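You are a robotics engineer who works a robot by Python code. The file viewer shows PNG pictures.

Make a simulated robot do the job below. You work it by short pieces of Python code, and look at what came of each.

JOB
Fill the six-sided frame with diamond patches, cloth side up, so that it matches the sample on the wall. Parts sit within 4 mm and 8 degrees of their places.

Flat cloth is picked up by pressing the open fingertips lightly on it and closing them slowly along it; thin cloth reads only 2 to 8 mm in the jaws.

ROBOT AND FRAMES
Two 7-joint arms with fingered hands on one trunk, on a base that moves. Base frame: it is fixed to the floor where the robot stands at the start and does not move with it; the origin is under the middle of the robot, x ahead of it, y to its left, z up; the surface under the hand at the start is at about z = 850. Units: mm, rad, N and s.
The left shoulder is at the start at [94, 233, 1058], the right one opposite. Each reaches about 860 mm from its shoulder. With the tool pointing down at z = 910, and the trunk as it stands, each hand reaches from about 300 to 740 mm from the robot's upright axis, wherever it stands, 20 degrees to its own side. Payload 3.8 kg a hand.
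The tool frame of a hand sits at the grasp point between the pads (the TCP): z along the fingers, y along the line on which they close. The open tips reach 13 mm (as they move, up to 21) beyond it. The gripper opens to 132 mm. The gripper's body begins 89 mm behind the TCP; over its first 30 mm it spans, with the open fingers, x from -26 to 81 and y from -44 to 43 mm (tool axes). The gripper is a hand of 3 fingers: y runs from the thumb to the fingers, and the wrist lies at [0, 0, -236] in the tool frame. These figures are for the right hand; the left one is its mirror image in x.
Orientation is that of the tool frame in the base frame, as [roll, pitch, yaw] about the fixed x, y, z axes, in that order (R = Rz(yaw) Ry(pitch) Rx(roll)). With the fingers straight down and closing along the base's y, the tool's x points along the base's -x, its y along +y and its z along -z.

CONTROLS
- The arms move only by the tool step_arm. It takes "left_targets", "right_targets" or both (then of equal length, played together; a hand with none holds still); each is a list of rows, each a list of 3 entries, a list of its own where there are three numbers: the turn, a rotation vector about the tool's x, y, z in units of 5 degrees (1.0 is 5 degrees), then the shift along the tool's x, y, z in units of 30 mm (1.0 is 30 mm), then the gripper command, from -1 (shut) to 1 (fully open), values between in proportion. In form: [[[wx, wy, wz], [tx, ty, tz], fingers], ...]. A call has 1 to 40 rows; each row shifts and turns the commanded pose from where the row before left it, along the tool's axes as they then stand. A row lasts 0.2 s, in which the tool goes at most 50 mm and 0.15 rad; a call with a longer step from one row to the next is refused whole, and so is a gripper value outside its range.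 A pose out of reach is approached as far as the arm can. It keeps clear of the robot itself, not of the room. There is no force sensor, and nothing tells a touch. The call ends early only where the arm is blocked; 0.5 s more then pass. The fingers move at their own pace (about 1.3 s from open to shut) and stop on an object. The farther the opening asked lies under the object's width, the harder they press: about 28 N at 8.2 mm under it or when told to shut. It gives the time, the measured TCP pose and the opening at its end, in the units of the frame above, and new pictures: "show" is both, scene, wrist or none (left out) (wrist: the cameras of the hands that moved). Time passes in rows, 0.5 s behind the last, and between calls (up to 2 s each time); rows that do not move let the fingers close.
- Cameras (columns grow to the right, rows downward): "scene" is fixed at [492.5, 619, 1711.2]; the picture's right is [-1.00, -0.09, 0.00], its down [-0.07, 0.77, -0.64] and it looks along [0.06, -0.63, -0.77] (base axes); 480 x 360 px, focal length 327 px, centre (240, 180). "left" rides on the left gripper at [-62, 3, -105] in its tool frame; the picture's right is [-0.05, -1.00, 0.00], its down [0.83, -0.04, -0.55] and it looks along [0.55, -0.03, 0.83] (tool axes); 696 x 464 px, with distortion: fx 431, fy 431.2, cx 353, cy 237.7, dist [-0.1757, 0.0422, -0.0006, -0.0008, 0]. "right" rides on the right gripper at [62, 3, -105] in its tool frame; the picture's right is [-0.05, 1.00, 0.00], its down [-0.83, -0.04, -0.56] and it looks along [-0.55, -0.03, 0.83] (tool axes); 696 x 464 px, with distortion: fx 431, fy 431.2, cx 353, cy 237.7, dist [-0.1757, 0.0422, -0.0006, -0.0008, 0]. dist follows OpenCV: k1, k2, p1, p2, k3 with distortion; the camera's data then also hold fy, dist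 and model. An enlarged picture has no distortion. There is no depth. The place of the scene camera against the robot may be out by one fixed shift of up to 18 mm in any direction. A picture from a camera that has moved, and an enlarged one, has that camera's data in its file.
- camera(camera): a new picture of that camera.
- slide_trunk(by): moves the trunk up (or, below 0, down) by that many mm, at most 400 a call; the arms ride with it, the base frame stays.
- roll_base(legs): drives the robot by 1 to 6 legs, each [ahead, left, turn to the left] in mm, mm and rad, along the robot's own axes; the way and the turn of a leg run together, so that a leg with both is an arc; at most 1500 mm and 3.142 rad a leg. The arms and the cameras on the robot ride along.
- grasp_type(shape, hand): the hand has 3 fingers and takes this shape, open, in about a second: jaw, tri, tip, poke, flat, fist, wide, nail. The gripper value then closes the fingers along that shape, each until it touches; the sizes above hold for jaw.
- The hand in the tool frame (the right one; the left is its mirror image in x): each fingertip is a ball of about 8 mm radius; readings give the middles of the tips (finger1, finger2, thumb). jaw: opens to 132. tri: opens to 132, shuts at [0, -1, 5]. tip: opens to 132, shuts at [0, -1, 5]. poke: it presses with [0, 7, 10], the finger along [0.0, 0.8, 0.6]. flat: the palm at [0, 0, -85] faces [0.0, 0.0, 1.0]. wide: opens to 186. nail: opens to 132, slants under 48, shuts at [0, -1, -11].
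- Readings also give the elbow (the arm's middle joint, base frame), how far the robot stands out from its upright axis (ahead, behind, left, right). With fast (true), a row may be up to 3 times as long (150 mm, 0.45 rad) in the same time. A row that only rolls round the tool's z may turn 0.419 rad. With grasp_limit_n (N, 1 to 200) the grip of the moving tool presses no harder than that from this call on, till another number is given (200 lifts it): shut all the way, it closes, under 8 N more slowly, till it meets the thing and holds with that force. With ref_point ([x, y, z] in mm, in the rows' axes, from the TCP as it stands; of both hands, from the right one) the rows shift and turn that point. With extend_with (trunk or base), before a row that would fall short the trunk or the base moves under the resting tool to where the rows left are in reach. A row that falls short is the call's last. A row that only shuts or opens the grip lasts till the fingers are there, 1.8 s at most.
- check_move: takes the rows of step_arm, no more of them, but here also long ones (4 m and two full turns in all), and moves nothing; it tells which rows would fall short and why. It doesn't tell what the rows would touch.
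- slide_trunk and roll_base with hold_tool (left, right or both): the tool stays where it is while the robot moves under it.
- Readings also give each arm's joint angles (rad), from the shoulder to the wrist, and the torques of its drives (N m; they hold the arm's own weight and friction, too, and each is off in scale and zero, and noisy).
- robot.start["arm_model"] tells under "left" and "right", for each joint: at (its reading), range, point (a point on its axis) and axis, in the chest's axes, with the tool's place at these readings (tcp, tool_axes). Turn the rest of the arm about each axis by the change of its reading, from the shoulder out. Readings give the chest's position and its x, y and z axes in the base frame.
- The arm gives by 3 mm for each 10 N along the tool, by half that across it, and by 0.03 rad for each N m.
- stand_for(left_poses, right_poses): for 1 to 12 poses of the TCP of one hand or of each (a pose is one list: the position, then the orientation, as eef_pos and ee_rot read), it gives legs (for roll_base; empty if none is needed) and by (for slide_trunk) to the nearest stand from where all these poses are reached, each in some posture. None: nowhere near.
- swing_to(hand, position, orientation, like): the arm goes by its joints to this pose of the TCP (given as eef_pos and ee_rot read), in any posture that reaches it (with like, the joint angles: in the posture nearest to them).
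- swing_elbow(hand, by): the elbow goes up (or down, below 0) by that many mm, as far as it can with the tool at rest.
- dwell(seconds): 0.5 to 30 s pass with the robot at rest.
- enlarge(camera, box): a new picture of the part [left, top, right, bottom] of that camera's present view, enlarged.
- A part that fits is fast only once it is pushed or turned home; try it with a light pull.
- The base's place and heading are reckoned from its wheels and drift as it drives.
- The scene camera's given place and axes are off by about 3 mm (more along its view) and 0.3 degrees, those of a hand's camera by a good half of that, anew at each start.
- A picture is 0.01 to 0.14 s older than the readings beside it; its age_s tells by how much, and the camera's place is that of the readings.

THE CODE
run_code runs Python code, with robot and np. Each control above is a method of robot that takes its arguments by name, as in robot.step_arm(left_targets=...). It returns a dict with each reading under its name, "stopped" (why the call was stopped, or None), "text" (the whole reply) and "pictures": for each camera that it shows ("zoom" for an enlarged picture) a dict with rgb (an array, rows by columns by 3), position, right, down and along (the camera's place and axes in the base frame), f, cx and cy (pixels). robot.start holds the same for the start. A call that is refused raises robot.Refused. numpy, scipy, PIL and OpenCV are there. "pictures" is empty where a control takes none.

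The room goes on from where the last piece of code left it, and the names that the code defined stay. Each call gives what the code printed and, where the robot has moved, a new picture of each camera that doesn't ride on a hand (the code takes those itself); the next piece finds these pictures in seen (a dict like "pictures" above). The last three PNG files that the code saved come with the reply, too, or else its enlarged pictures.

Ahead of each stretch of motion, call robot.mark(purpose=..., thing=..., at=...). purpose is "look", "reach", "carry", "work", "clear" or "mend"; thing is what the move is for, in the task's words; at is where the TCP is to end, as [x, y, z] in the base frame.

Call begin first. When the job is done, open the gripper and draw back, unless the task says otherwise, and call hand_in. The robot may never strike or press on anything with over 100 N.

Request:
begin()

```text
The code runs in /workdir/runs/start0.
time_s: 0.0
left_eef_pos: [362.5, 77.7, 1052.7]
left_ee_rot: [3.139, 0.0, 3.14]
left_grip_width: 131.8
left_shape: jaw
left_fingertips: [[-11.7, 73.6, 5.5], [11.5, 74.1, 5.2], [-0.1, -75.0, 3.9]]
left_joint angles: [2.199, 0.913, -0.789, 1.991, -1.063, 2.011, 0.18]
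left_joint torques: [12.74, 3.1, 5.02, -2.43, 0.12, -0.03, 0.05]
left_elbow: [387.0, 343.1, 1149.6]
right_eef_pos: [288.7, -236.1, 1094.7]
right_ee_rot: [3.141, 0.001, 3.141]
right_grip_width: 132.0
right_shape: jaw
right_fingertips: [[12.2, 74.0, 5.1], [-11.8, 73.5, 5.3], [-0.5, -75.7, 3.4]]
right_joint angles: [0.747, 2.382, 0.511, 2.096, -0.531, 1.679, 2.498]
right_joint torques: [3.48, 5.42, 3.02, -4.43, 0.02, -0.02, -0.1]
right_elbow: [99.4, -459.2, 1271.8]
trunk travel left (down, up): [-350.0, 132.0]
robot x, y, heading: [0.2, -3.2, -0.004]
stands out: [453.0, 280.0, 412.0, 538.0]
chest position: [47.6, -0.3, 1048.8]
chest axes: [[0.874, 0.0, -0.4859], [0.0, 1.0, 0.0], [0.4859, 0.0, 0.874]]
at 0 s; pictures: scene
```

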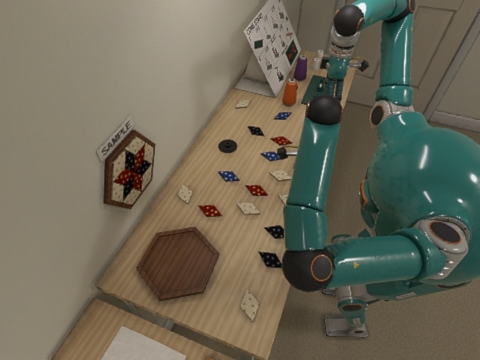

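```python
from PIL import Image
import cv2, json
print(robot.start.keys())
print(robot.start['text'] if 'text' in robot.start else '')
print(robot.start['arm_model'])
def save(p,name,s=1):
    im=Image.fromarray(p['rgb'])
    if s!=1: im=im.resize((int(im.width*s),int(im.height*s)),Image.LANCZOS)
    im.save(name)
def meta(p): return {k:v for k,v in p.items() if k!='rgb'}
z=robot.enlarge(camera='scene',box=[90,110,170,215]); zs=z['pictures']['zoom']; print(meta(zs), zs['rgb'].shape); save(zs,'sample.png')
l=robot.camera(camera='left'); pl0=l['pictures']['left']; print(meta(pl0)); save(pl0,'l.png')
r=robot.camera(camera='right'); pr0=r['pictures']['right']; print(meta(pr0)); save(pr0,'r.png')
```

```text
dict_keys(['stopped', 'text', 'time_s', 'left_eef_pos', 'left_ee_rot', 'left_grip_width', 'left_shape', 'left_fingertips', 'left_joint angles', 'left_joint torques', 'left_elbow', 'right_eef_pos', 'right_ee_rot', 'right_grip_width', 'right_shape', 'right_fingertips', 'right_joint angles', 'right_joint torques', 'right_elbow', 'trunk travel left (down, up)', 'robot x, y, heading', 'stands out', 'chest position', 'chest axes', 'pictures', 'arm_model'])
time_s: 0.0
left_eef_pos: [362.5, 77.7, 1052.7]
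left_ee_rot: [3.139, 0.0, 3.14]
left_grip_width: 131.8
left_shape: jaw
left_fingertips: [[-11.7, 73.6, 5.5], [11.5, 74.1, 5.2], [-0.1, -75.0, 3.9]]
left_joint angles: [2.199, 0.913, -0.789, 1.991, -1.063, 2.011, 0.18]
left_joint torques: [12.74, 3.1, 5.02, -2.43, 0.12, -0.03, 0.05]
left_elbow: [387.0, 343.1, 1149.6]
right_eef_pos: [288.7, -236.1, 1094.7]
right_ee_rot: [3.141, 0.001, 3.141]
right_grip_width: 132.0
right_shape: jaw
right_fingertips: [[12.2, 74.0, 5.1], [-11.8, 73.5, 5.3], [-0.5, -75.7, 3.4]]
right_joint angles: [0.747, 2.382, 0.511, 2.096, -0.531, 1.679, 2.498]
right_joint torques: [3.48, 5.42, 3.02, -4.43, 0.02, -0.02, -0.1]
right_elbow: [99.4, -459.2, 1271.8]
trunk travel left (down, up): [-350.0, 132.0]
robot x, y, heading: [0.2, -3.2, -0.004]
stands out: [453.0, 280.0, 412.0, 538.0]
chest position: [47.6, -0.3, 1048.8]
chest axes: [[0.874, 0.0, -0.4859], [0.0, 1.0, 0.0], [0.4859, 0.0, 0.874]]
{'left': {'at': [2.19999, 0.91298, -0.78819, 1.99125, -1.06221, 2.00992, 0.17925], 'range': [[-1.15192, 2.96706], [-0.40143, 2.56563], [-2.56563, 2.56563], [0.03491, 2.51327], [-2.86234, 2.86234], [-2.00713, 2.00713], [-3.00197, 3.00197]], 'point': [[20.0, 173.9, 0.0], [36.5, 233.3, 31.0], [100.5, 272.7, 91.9], [247.2, 341.2, 251.8], [230.9, 257.8, 304.0], [160.6, 77.5, 363.3], [187.3, 77.5, 315.2]], 'axis': [[0.0, -0.9553, -0.2955], [-0.5884, -0.2389, 0.7724], [-0.6614, -0.4073, -0.6298], [0.7452, -0.4521, -0.4901], [0.3477, 0.8907, -0.293], [0.8599, -0.1783, 0.4783], [-0.4861, -0.0001, 0.8739]], 'slides': [False, False, False, False, False, False, False], 'tcp': [275.5, 77.6, 156.8], 'tool_axes': [[-0.8739, 0.0, -0.4861], [0.0, 1.0, 0.0001], [0.4861, 0.0001, -0.8739]]}, 'right': {'at': [0.74718, 2.38255, 0.51191, 2.09684, -0.5311, 1.67953, 2.49757], 'range': [[-1.15192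, 2.96706], [-0.40143, 2.56563], [-2.56563, 2.56563], [0.03491, 2.51327], [-2.86234, 2.86234], [-2.00713, 2.00713], [-3.00197, 3.00197]], 'point': [[20.0, -173.9, 0.0], [33.9, -241.3, 5.2], [1.7, -311.6, 63.3], [-63.1, -460.9, 222.4], [-21.7, -396.5, 286.3], [73.2, -235.7, 364.3], [100.0, -235.7, 316.2]], 'axis': [[0.0, -0.9553, 0.2955], [-0.7336, -0.2008, -0.6492], [-0.3328, -0.7268, 0.6008], [-0.8759, 0.4743, 0.0886], [0.4692, 0.7946, 0.3854], [-0.6984, 0.601, -0.3888], [0.4864, 0.0, -0.8737]], 'slides': [False, False, False, False, False, False, False], 'tcp': [188.2, -235.7, 157.8], 'tool_axes': [[-0.8737, 0.0006, -0.4864], [0.0005, 1.0, 0.0003], [0.4864, 0.0, -0.8737]]}}
{'position': array([ 492.5,  619. , 1711.2]), 'right': array([-0.996 , -0.0898,  0.    ]), 'down': array([-0.0692,  0.7679, -0.6368]), 'along': array([ 0.0572, -0.6342, -0.771 ]), 'f': 1121.0, 'cx': 617.1, 'cy': 240.0, 'age_s': 0.113} (360, 480, 3)
{'position': array([ 425. ,   79.9, 1156.6]), 'right': array([ 5.230e-02, -9.987e-01,  5.000e-04]), 'down': array([-0.8308, -0.0432,  0.5549]), 'along': array([-0.5541, -0.0294, -0.8319]), 'f': 431.0, 'cx': 353.0, 'cy': 237.7, 'fy': 431.2, 'dist': array([-0.1757,  0.0422, -0.0006, -0.0008,  0.    ]), 'model': 'radial', 'age_s': 0.121}
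{'position': array([ 225.9, -232.2, 1199.6]), 'right': array([0.0514, 0.9987, 0.    ]), 'down': array([ 0.8302, -0.0428,  0.5558]), 'along': array([ 0.555 , -0.0286, -0.8313]), 'f': 431.0, 'cx': 353.0, 'cy': 237.7, 'fy': 431.2, 'dist': array([-0.1757,  0.0422, -0.0006, -0.0008,  0.    ]), 'model': 'radial', 'age_s': 0.135}
at 0 s; pictures: sample.png, l.png, r.png
```

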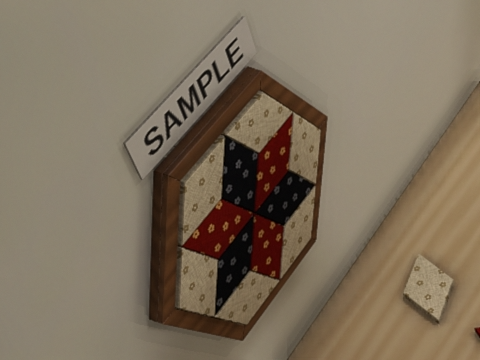

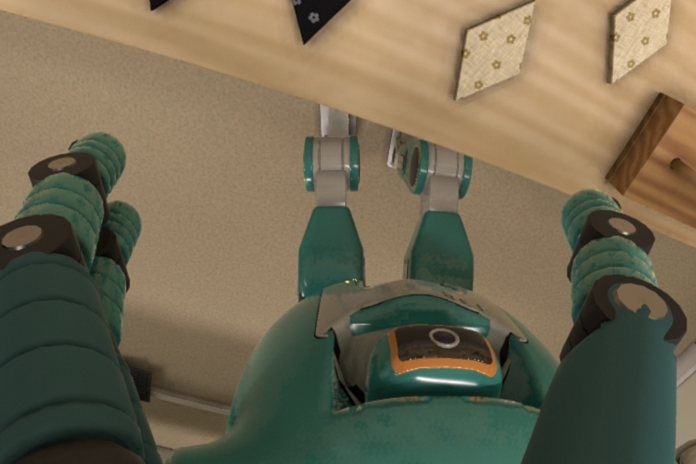

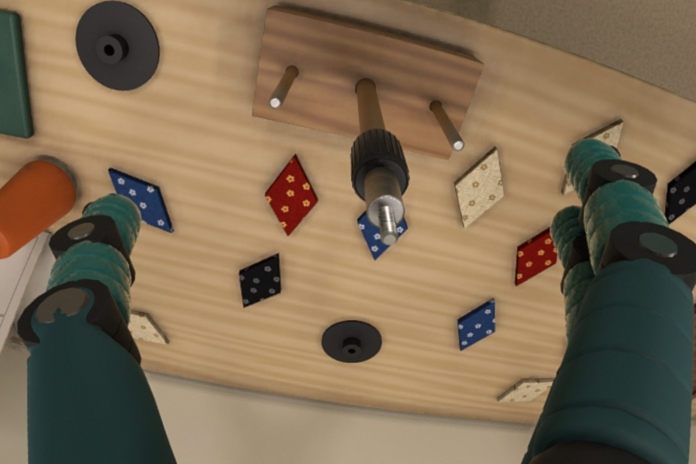

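```python
Z={}
for name,box in dict(a=[130,215,290,335],b=[170,150,310,255],c=[205,80,325,170]).items():
    z=robot.enlarge(camera='scene',box=box)['pictures']['zoom']; Z[name]=z; print(meta(z), z['rgb'].shape); save(z,name+'.png',2)
```

```text
{'position': array([ 492.5,  619. , 1711.2]), 'right': array([-0.996 , -0.0898,  0.    ]), 'down': array([-0.0692,  0.7679, -0.6368]), 'along': array([ 0.0572, -0.6342, -0.771 ]), 'f': 980.9, 'cx': 330.0, 'cy': -105.0, 'age_s': 0.113} (360, 480, 3)
{'position': array([ 492.5,  619. , 1711.2]), 'right': array([-0.996 , -0.0898,  0.    ]), 'down': array([-0.0692,  0.7679, -0.6368]), 'along': array([ 0.0572, -0.6342, -0.771 ]), 'f': 1121.0, 'cx': 240.0, 'cy': 102.9, 'age_s': 0.113} (360, 480, 3)
{'position': array([ 492.5,  619. , 1711.2]), 'right': array([-0.996 , -0.0898,  0.    ]), 'down': array([-0.0692,  0.7679, -0.6368]), 'along': array([ 0.0572, -0.6342, -0.771 ]), 'f': 1307.9, 'cx': 140.0, 'cy': 400.0, 'age_s': 0.113} (360, 480, 3)
at 0 s; pictures: a.png, b.png, c.png
```

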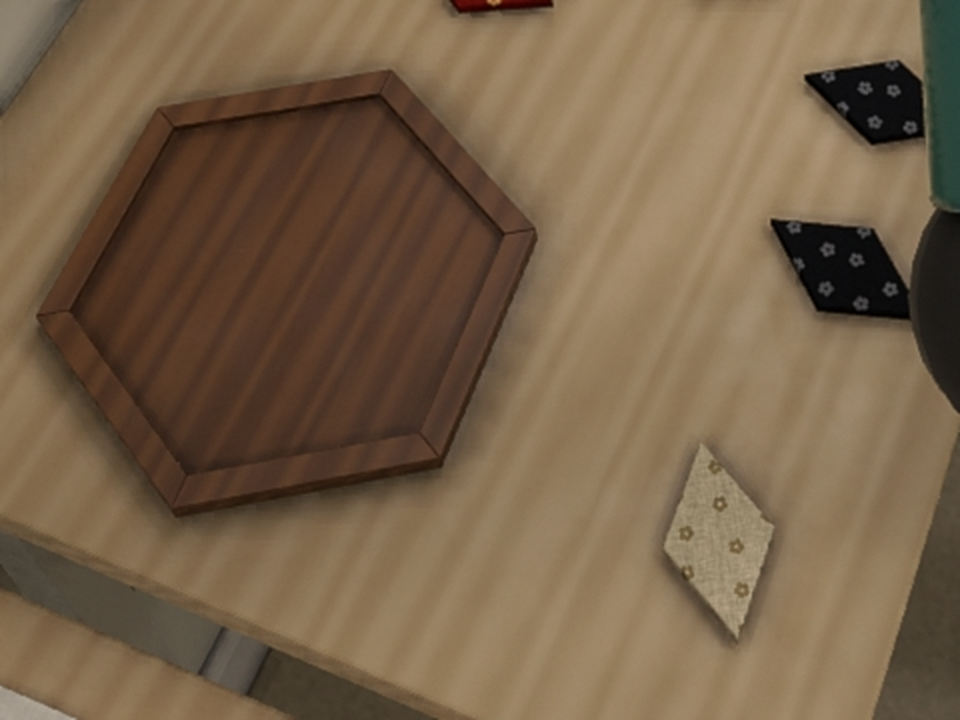

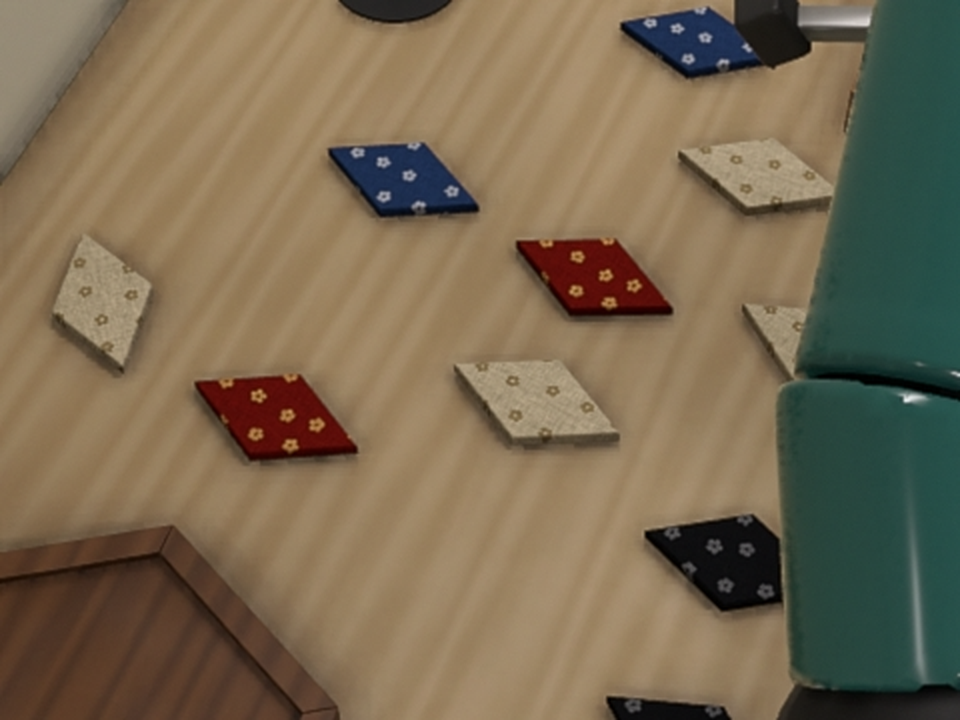

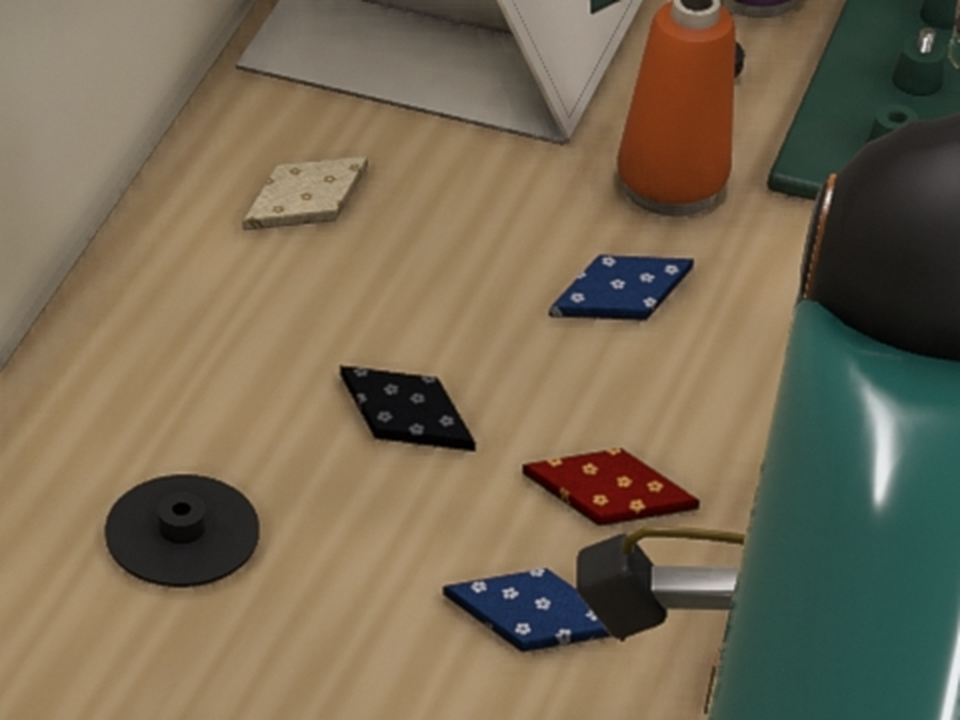

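```python
from scipy.spatial.transform import Rotation as Rot
def proj(p,P):
    P=np.asarray(P,float); d=P-np.asarray(p['position'])
    x=d@np.asarray(p['right']); y=d@np.asarray(p['down']); z=d@np.asarray(p['along'])
    z=np.where(z<1e-3,np.nan,z)
    x=x/z;y=y/z
    if p.get('dist') is not None:
        k1,k2,p1,p2,k3=p['dist']; r2=x*x+y*y
        rad=1+k1*r2+k2*r2*r2+k3*r2**3
        x,y=x*rad+2*p1*x*y+p2*(r2+2*x*x), y*rad+p1*(r2+2*y*y)+2*p2*x*y
    return np.stack([p['f']*x+p['cx'],p.get('fy',p['f'])*y+p['cy']],-1)
def ray(p,uv):
    uv=np.asarray(uv,float).reshape(-1,2)
    K=np.array([[p['f'],0,p['cx']],[0,p.get('fy',p['f']),p['cy']],[0,0,1.]])
    if p.get('dist') is not None:
        n=cv2.undistortPointsIter(uv.reshape(-1,1,2),K,np.asarray(p['dist'],float),None,None,(3,50,1e-9)).reshape(-1,2)
    else: n=(uv-[p['cx'],p['cy']])/[K[0,0],K[1,1]]
    return n[:,:1]*np.asarray(p['right'])+n[:,1:]*np.asarray(p['down'])+np.asarray(p['along'])
def onz(p,uv,z):
    d=ray(p,uv); o=np.asarray(p['position']); return o+d*((z-o[2])/d[:,2:3])
def ortho(p,x0,x1,y0,y1,z,s):
    # picture: up = +x, left = +y
    xs=x1-(np.arange(int((x1-x0)*s))+.5)/s; ys=y1-(np.arange(int((y1-y0)*s))+.5)/s
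    X,Y=np.meshgrid(xs,ys,indexing='ij')
    uv=proj(p,np.stack([X,Y,np.full_like(X,z)],-1)).astype(np.float32)
    uv=np.nan_to_num(uv,nan=-99)-0.5
    h,w=p['rgb'].shape[:2]
    m=(uv[...,0]>=0)&(uv[...,0]<=w-1)&(uv[...,1]>=0)&(uv[...,1]<=h-1)
    return cv2.remap(p['rgb'],uv[...,0],uv[...,1],cv2.INTER_CUBIC),m
def grid(im,x0,x1,y0,y1,s,step=100):
    im=im.copy()
    for x in range(int(np.ceil(x0/step))*step,int(x1)+1,step):
        r=int((x1-x)*s); cv2.line(im,(0,r),(im.shape[1],r),(0,255,255),1); cv2.putText(im,str(x),(2,r-2),0,0.45,(255,255,0),1)
    for y in range(int(np.ceil(y0/step))*step,int(y1)+1,step):
        c=int((y1-y)*s); cv2.line(im,(c,0),(c,im.shape[0]),(0,255,255),1); cv2.putText(im,str(y),(c+2,12),0,0.45,(255,255,0),1)
    return im
tiles=[]
for top in range(60,340,55):
    for left in range(90,340,75):
        tiles.append(robot.enlarge(camera='scene',box=[left,top,left+80,min(top+60,360)])['pictures']['zoom'])
def mosaic(tiles,x0,x1,y0,y1,z,s):
    out=None
    for t in tiles:
        im,m=ortho(t,x0,x1,y0,y1,z,s)
        if out is None: out=np.zeros_like(im)
        out[m]=im[m]
    return out
B=(200,950,-750,480)
M=mosaic(tiles,*B,855,1.1)
Image.fromarray(grid(M,*B,1.1)).save('map.png')
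im,m=ortho(pr0,*B,855,1.1); im[~m]=0
Image.fromarray(grid(im,*B,1.1)).save('mapr.png')
im,m=ortho(pl0,*B,855,1.1); im[~m]=0
Image.fromarray(grid(im,*B,1.1)).save('mapl.png')
```

```text
at 0 s; pictures: map.png, mapr.png, mapl.png
```

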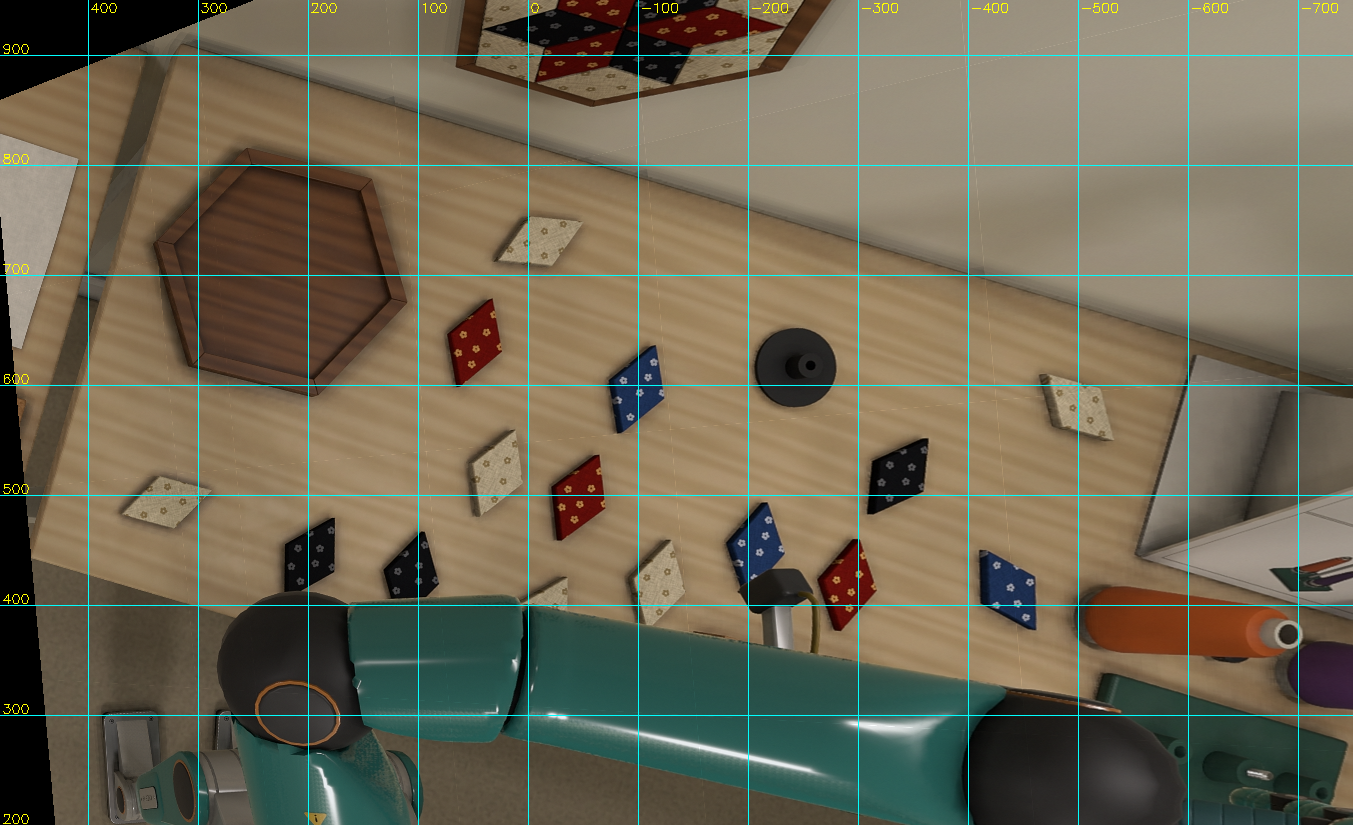

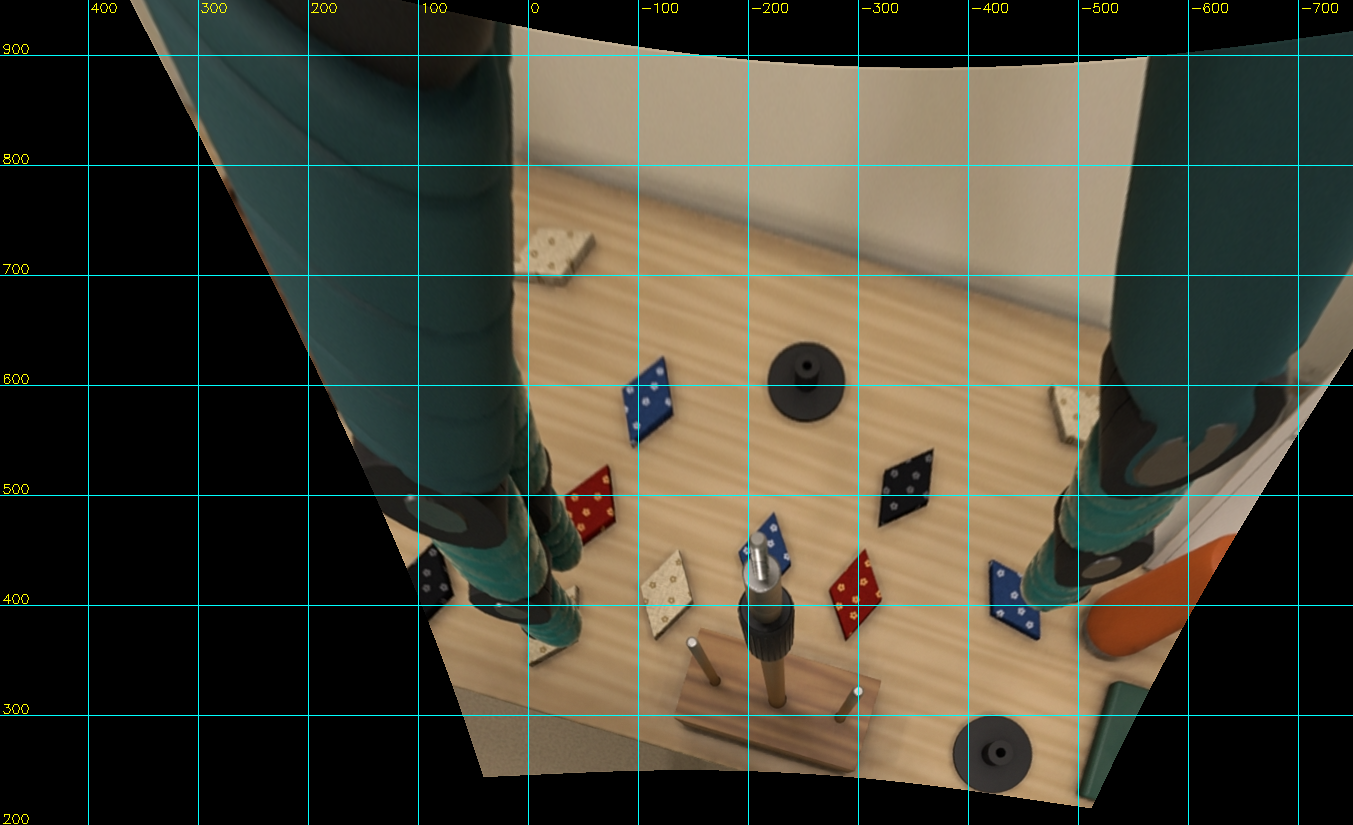

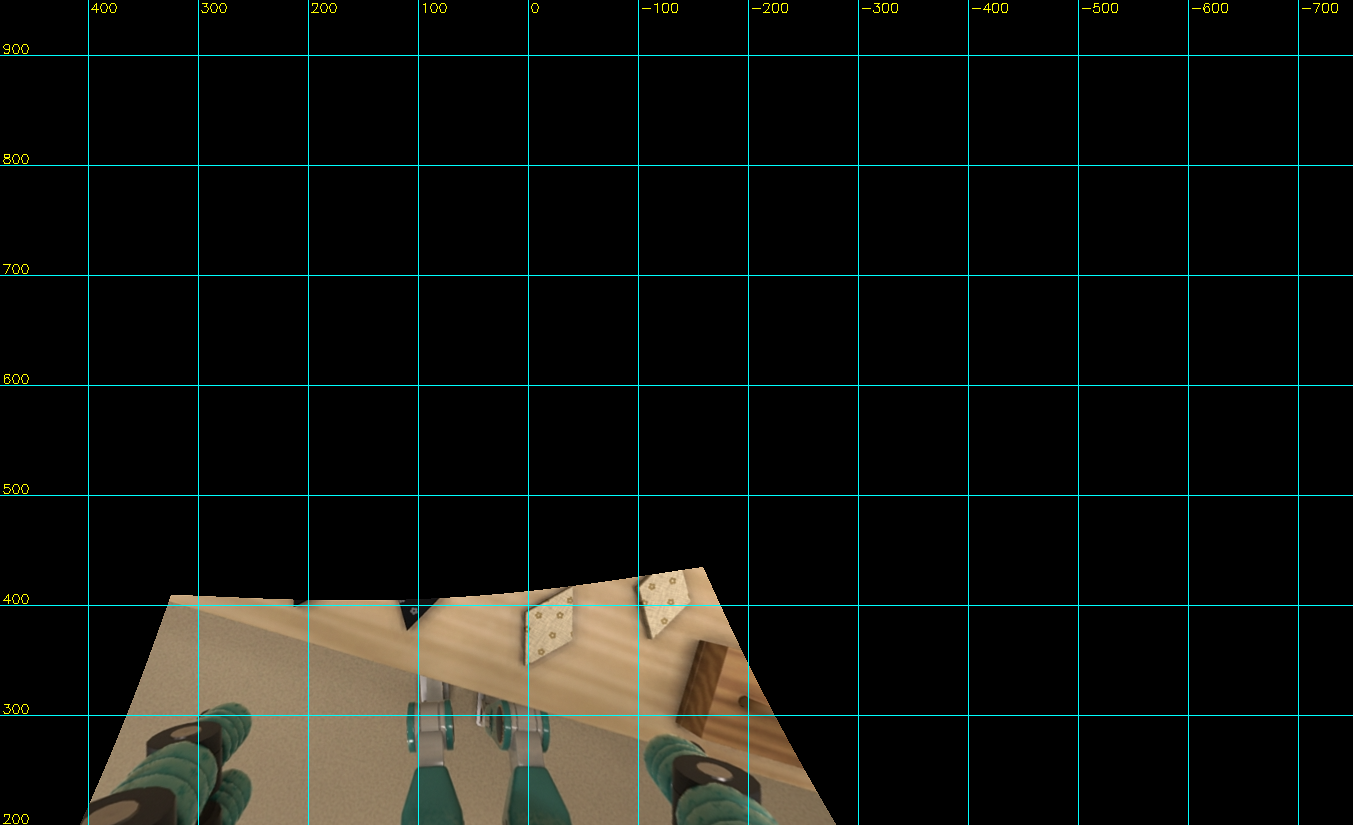

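```python
def zoom_at(cam,p,P,half):
    uv=proj(p,np.array(P,float)); h,w=p['rgb'].shape[:2]
    hw=half; hh=half*h/w
    l=min(max(uv[0]-hw,0),w-2*hw); t=min(max(uv[1]-hh,0),h-2*hh)
    return robot.enlarge(camera=cam,box=[int(l),int(t),int(l+2*hw),int(t+2*hh)])['pictures']['zoom']
zl=zoom_at('left',pl0,[380,-20,855],90); save(zl,'zl.png'); print(meta(zl))
zr=zoom_at('right',pr0,[410,-125,855],70); save(zr,'zr.png'); print(meta(zr))
# sample
w0=np.array([910,310,0.]); w1=np.array([650,-530,0.]); u=(w1-w0)/np.linalg.norm(w1-w0); n=np.array([u[1],-u[0],0]); print(u,n)
s=2.5
A,Hh=np.meshgrid(np.arange(50,450,1/s),np.arange(1250,850,-1/s))
P=w0+A[...,None]*u+n*15+Hh[...,None]*np.array([0,0,1.])
uv=proj(zs,P).astype(np.float32)
Image.fromarray(cv2.remap(zs['rgb'],uv[...,0],uv[...,1],cv2.INTER_CUBIC)).save('samp.png')
```

```text
{'position': array([ 425. ,   79.9, 1156.6]), 'right': array([ 5.230e-02, -9.987e-01,  5.000e-04]), 'down': array([-0.8308, -0.0432,  0.5549]), 'along': array([-0.5541, -0.0294, -0.8319]), 'f': 1351.9, 'cx': -143.2, 'cy': 834.4, 'age_s': 0.121}
{'position': array([ 225.9, -232.2, 1199.6]), 'right': array([0.0514, 0.9987, 0.    ]), 'down': array([ 0.8302, -0.0428,  0.5558]), 'along': array([ 0.555 , -0.0286, -0.8313]), 'f': 2006.0, 'cx': -266.4, 'cy': 464.5, 'age_s': 0.135}
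[-0.29568373 -0.95528589  0.        ] [-0.95528589  0.29568373  0.        ]
at 0 s; pictures: zl.png, zr.png, samp.png
```

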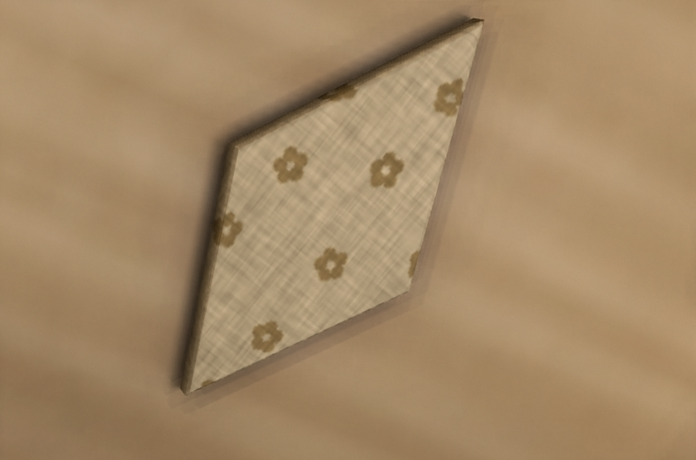

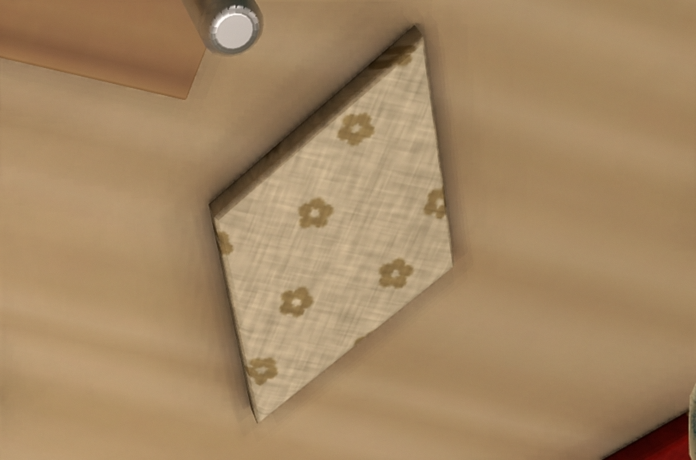

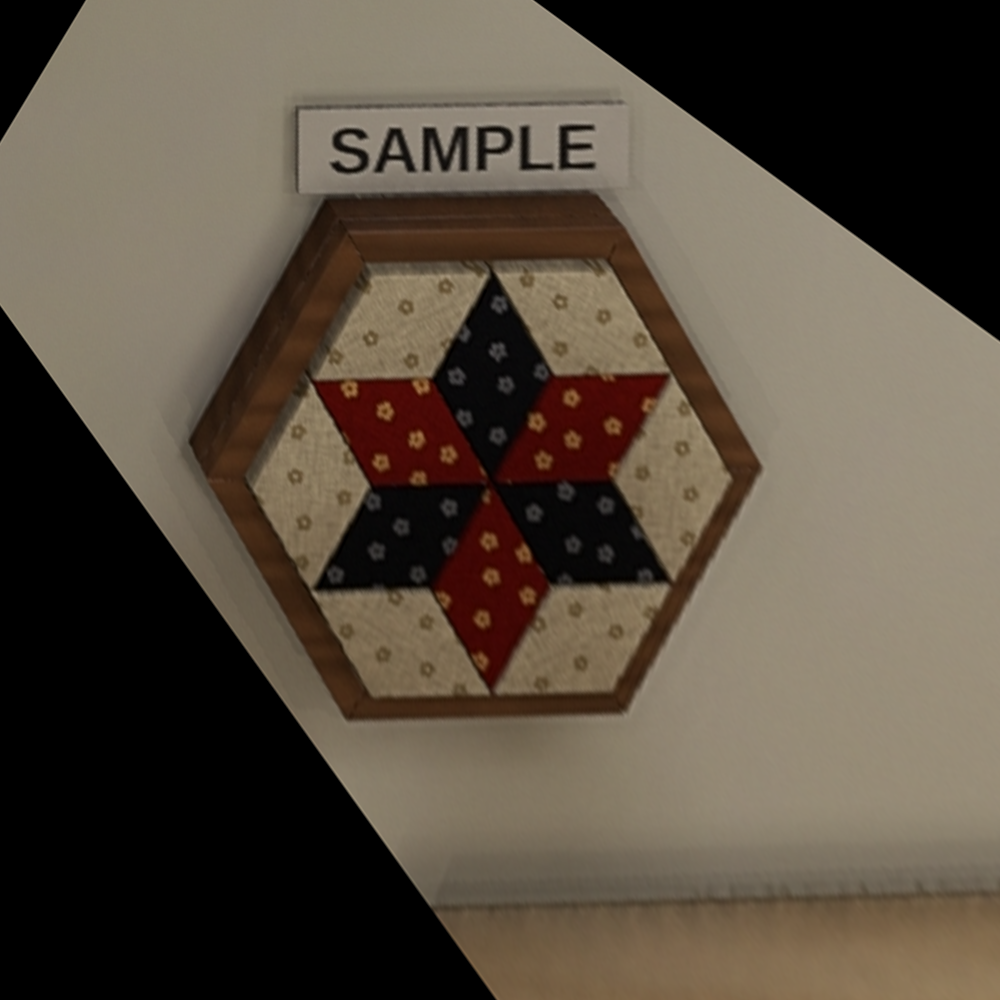

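```python
def tri(obs):
    A=np.zeros((3,3)); b=np.zeros(3)
    for p,uv in obs:
        d=ray(p,uv)[0]; d/=np.linalg.norm(d); Mx=np.eye(3)-np.outer(d,d); A+=Mx; b+=Mx@p['position']
    P=np.linalg.solve(A,b)
    return P,[np.round(proj(p,P)-uv,1) for p,uv in obs]
for z in (853,856,859):
    c=onz(zl,[(483,20),(410,291),(189,393),(236,148)],z); print(z,np.round(c[:,:2],1).tolist(),np.round(np.linalg.norm(c-np.roll(c,1,0),axis=1),1),np.linalg.norm(c[0]-c[2]),np.linalg.norm(c[1]-c[3]))
    c=onz(zr,[(423,37),(453,265),(258,421),(215,220)],z); print(z,np.round(c[:,:2],1).tolist(),np.round(np.linalg.norm(c-np.roll(c,1,0),axis=1),1),np.linalg.norm(c[0]-c[2]),np.linalg.norm(c[1]-c[3]))
zl2=zoom_at('left',pl0,[395,-125,855],90); save(zl2,'zl2.png',1.5)
zs2=zoom_at('scene',robot.start['pictures']['scene'],[420,-115,855],40); save(zs2,'zs2.png',2)
zs3=zoom_at('scene',robot.start['pictures']['scene'],[700,225,855],50); save(zs3,'zs3.png',2.5)
```

```text
853 [[417.3, -41.4], [367.8, -41.2], [344.1, 1.8], [392.9, 1.5]] [49.4 49.6 49.1 48.9] 85.05346548757946 49.5389890878425
853 [[370.3, -114.1], [417.8, -101.7], [452.1, -136.3], [405.6, -148.8]] [49.5 49.1 48.7 48.2] 84.76057210511655 48.67177754415816
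856 [[417.4, -40.2], [368.4, -40.0], [344.9, 2.5], [393.3, 2.3]] [48.9 49.1 48.6 48.4] 84.2130162238682 49.049473385393476
856 [[369.1, -115.1], [416.1, -102.8], [450.2, -137.1], [404.1, -149.5]] [49.1 48.6 48.3 47.8] 84.02692606843058 48.250498454047126
859 [[417.5, -39.0], [368.9, -38.8], [345.7, 3.3], [393.6, 3.0]] [48.4 48.6 48.1 47.9] 83.37256696015692 48.559957682944436
859 [[367.8, -116.1], [414.5, -104.0], [448.2, -137.9], [402.5, -150.3]] [48.7 48.2 47.9 47.3] 83.29328003174473 47.829219363936176
at 0 s; pictures: zl2.png, zs2.png, zs3.png
```

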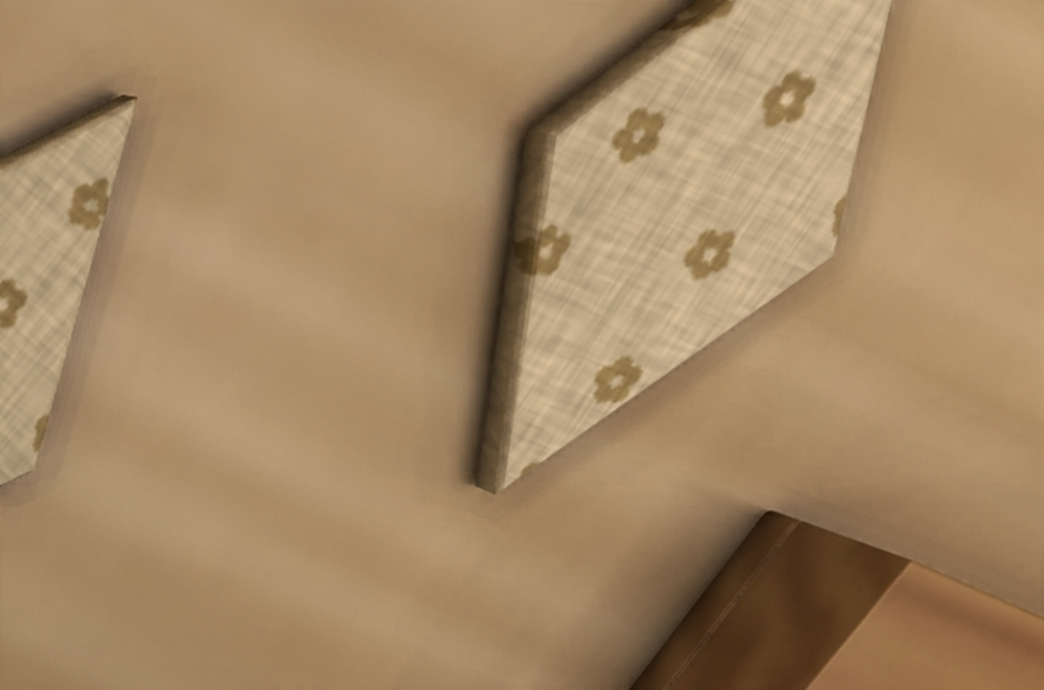

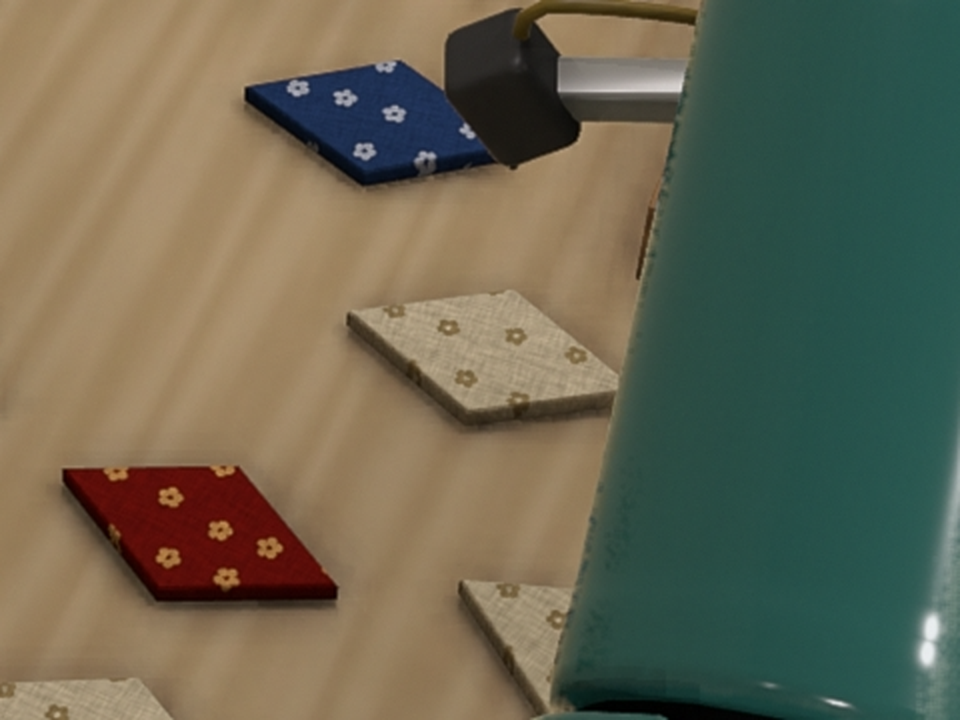

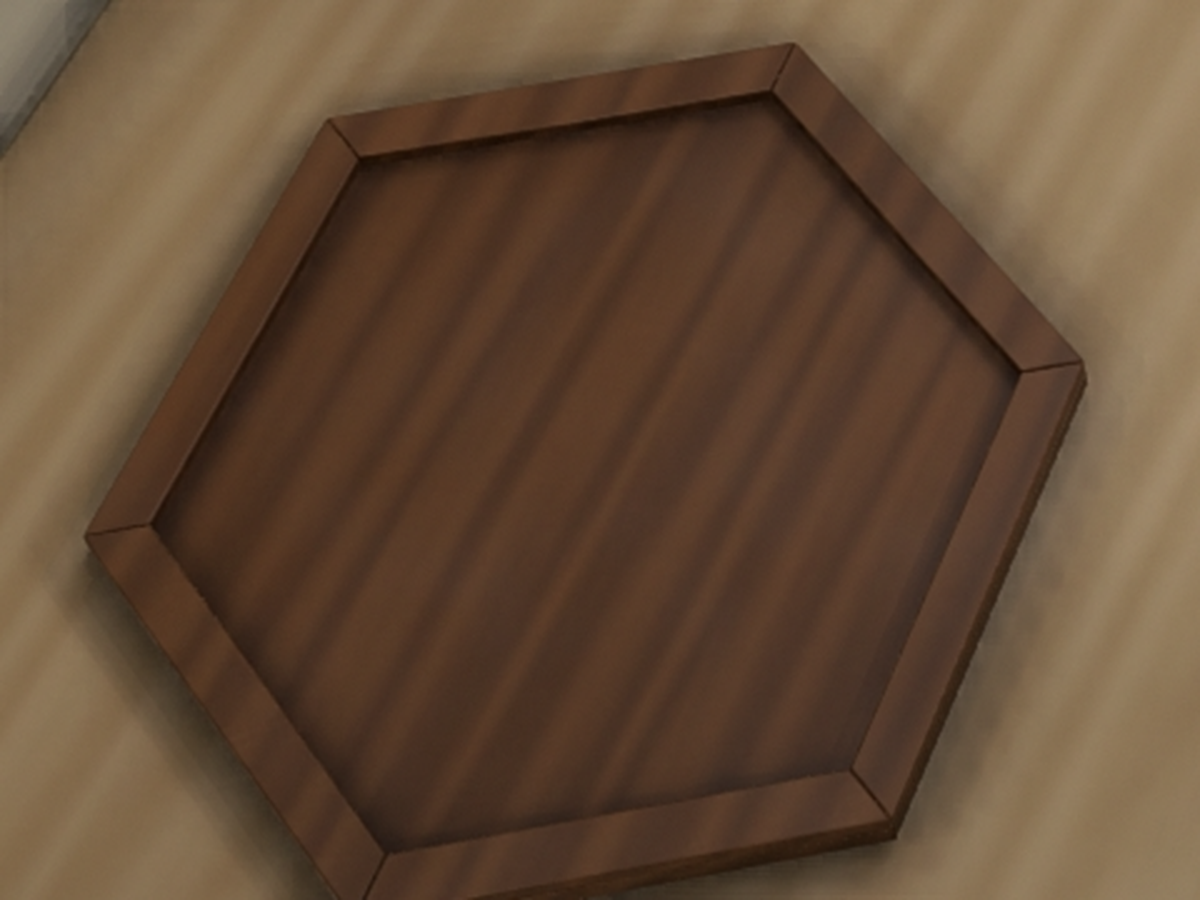

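```python
L=np.array([(497,492),(556,135),(834,253),(618,380),(709,252),(638,135),(789,98)])/1.5
Rr=np.array([(423,37),(453,265),(215,220),(356,129),(315,213),(395,273),(296,302)],float)
Ps=[]
for a,b in zip(L,Rr):
    P,e=tri([(zl2,a),(zr,b)]); Ps.append(P); print(np.round(P,1),e)
Ps=np.array(Ps); zt=Ps[:,2].mean()
S=np.array([(576,355),(515,336),(465,378),(448,327)])/2
print(onz(zs2,S,zt)-Ps[3:])
# thickness
def thick(p,top,bot,zt):
    P=onz(p,top,zt)[0]; hs=np.arange(0,15,0.05); e=[np.linalg.norm(proj(p,P-[0,0,h])-bot) for h in hs]; return hs[np.argmin(e)],min(e)
print(thick(zl2,np.array((497,492))/1.5,np.array((476,485))/1.5,zt),thick(zl2,np.array((556,135))/1.5,np.array((528,125))/1.5,zt),thick(zr,(215,220),(209,205),zt),thick(zs2,np.array((470,411))/2,np.array((469,425))/2,zt))
inn=np.array([(359,158),(774,91),(1021,371),(851,768),(387,853),(151,524)])/2.5
out=np.array([(330,119),(794,43),(1083,362),(893,820),(87,535)])/2.5
for z in (855,858):
    c=onz(zs3,inn,z); print(np.round(c,1),c.mean(0),np.linalg.norm(c-c.mean(0),axis=1),np.degrees(np.arctan2(*(c-c.mean(0))[:,1::-1].T)))
    print(np.linalg.norm(onz(zs3,out,z)-c.mean(0),axis=1))
print('frame outer height',thick(zs3,np.array((893,820))/2.5,np.array((895,839))/2.5,858),thick(zs3,np.array((1083,362))/2.5,np.array((1085,382))/2.5,858),'inner',thick(zs3,np.array((774,91))/2.5,np.array((774,101))/2.5,858))
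```

```text
[ 369.2 -114.   853.9] [array([ 3.6, -3. ]), array([ 2.8, -4.3])]
[ 416.5 -101.9  854.2] [array([ 3.1, -2.7]), array([ 1.8, -3. ])]
[ 404.2 -148.8  854.3] [array([ 4., -3.]), array([ 2. , -3.7])]
[ 386.1 -124.4  855.4] [array([ 3.8, -3. ]), array([ 2.4, -4. ])]
[ 403.4 -130.1  855. ] [array([ 3.6, -2.9]), array([ 1.9, -3.5])]
[ 417.2 -113.1  854.9] [array([ 3.7, -3.2]), array([ 2. , -3.5])]
[ 422.6 -131.8  855.2] [array([ 3.5, -2.8]), array([ 1.6, -3. ])]
[[ 7.48077862  4.49339502 -0.69522786]
 [ 7.59659976  4.51775018 -0.27839622]
 [ 7.84268942  4.64946665 -0.19086166]
 [ 7.62016247  4.54717771 -0.5282015 ]]
(np.float64(5.9), np.float64(1.2442124403358235)) (np.float64(7.300000000000001), np.float64(4.236018439678155)) (np.float64(6.25), np.float64(0.45955669279883016)) (np.float64(6.15), np.float64(0.510867755038429))
[[776.8 152.2 855. ]
 [677.8 124.1 855. ]
 [605.3 194.6 855. ]
 [629.4 293.9 855. ]
 [727.8 321.9 855. ]
 [801.  251.3 855. ]] [703.00816088 222.97796878 855.        ] [102.25251022 102.09093392 101.7733998  102.16167462 101.96270639
 102.0141547 ] [ -43.83368084 -104.32044831 -163.82682004  136.05730057   75.93319424
   16.09677561]
[116.49512577 116.54092472 116.64486846 117.70043031 116.58155291]
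[[775.8 153.8 858. ]
 [677.1 125.8 858. ]
 [604.9 196.1 858. ]
 [629.  295.  858. ]
 [727.  322.9 858. ]
 [799.9 252.6 858. ]] [702.27057097 224.36557225 858.        ] [101.89423233 101.73322217 101.41680064 101.803715   101.60544392
 101.65671198] [ -43.83368084 -104.32044831 -163.82682004  136.05730057   75.93319424
   16.09677561]
[116.08694383 116.13258231 116.23616184 117.28802516 116.17306814]
frame outer height (np.float64(10.950000000000001), np.float64(0.8428580915132676)) (np.float64(10.3), np.float64(0.019996241578123363)) inner (np.float64(4.6000000000000005), np.float64(0.7492467829564186))
at 0 s; pictures: none, as the robot has not moved
```

```python
OFF=np.array([7.6,4.5,0.])
def fixs(p):
    q=dict(p); q['position']=np.asarray(p['position'])-OFF; return q
sc0=robot.start['pictures']['scene']
def height(p,bot,top,zb):
    P=onz(p,bot,zb)[0]; hs=np.arange(0,500,0.5); e=[np.linalg.norm(proj(p,P+[0,0,h])-top) for h in hs]; return np.round(P,1),zb+hs[np.nanargmin(e)],np.nanmin(e)
print('block',height(zl2,np.array((768,512))/1.5,np.array((909,562))/1.5,849))
zp=robot.enlarge(camera='right',box=[230,0,530,260])['pictures']['zoom']; save(zp,'zp.png',1.5)
zc=robot.enlarge(camera='scene',box=[215,0,375,120])['pictures']['zoom']; save(zc,'zc.png',2.5)
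zf=robot.enlarge(camera='scene',box=[260,200,480,360])['pictures']['zoom']; save(zf,'zf.png',2)
print('foot',onz(fixs(sc0),[(325,318),(325,337),(368,336)],10))
```

```text
block (array([ 366.9, -160.8,  849. ]), np.float64(879.5), np.float64(0.16566565930381863))
foot [[107.10239968  68.8767491   10.        ]
 [113.73218317 158.12061412  10.        ]
 [-93.91047045 134.88599661  10.        ]]
at 0 s; pictures: zp.png, zc.png, zf.png
```

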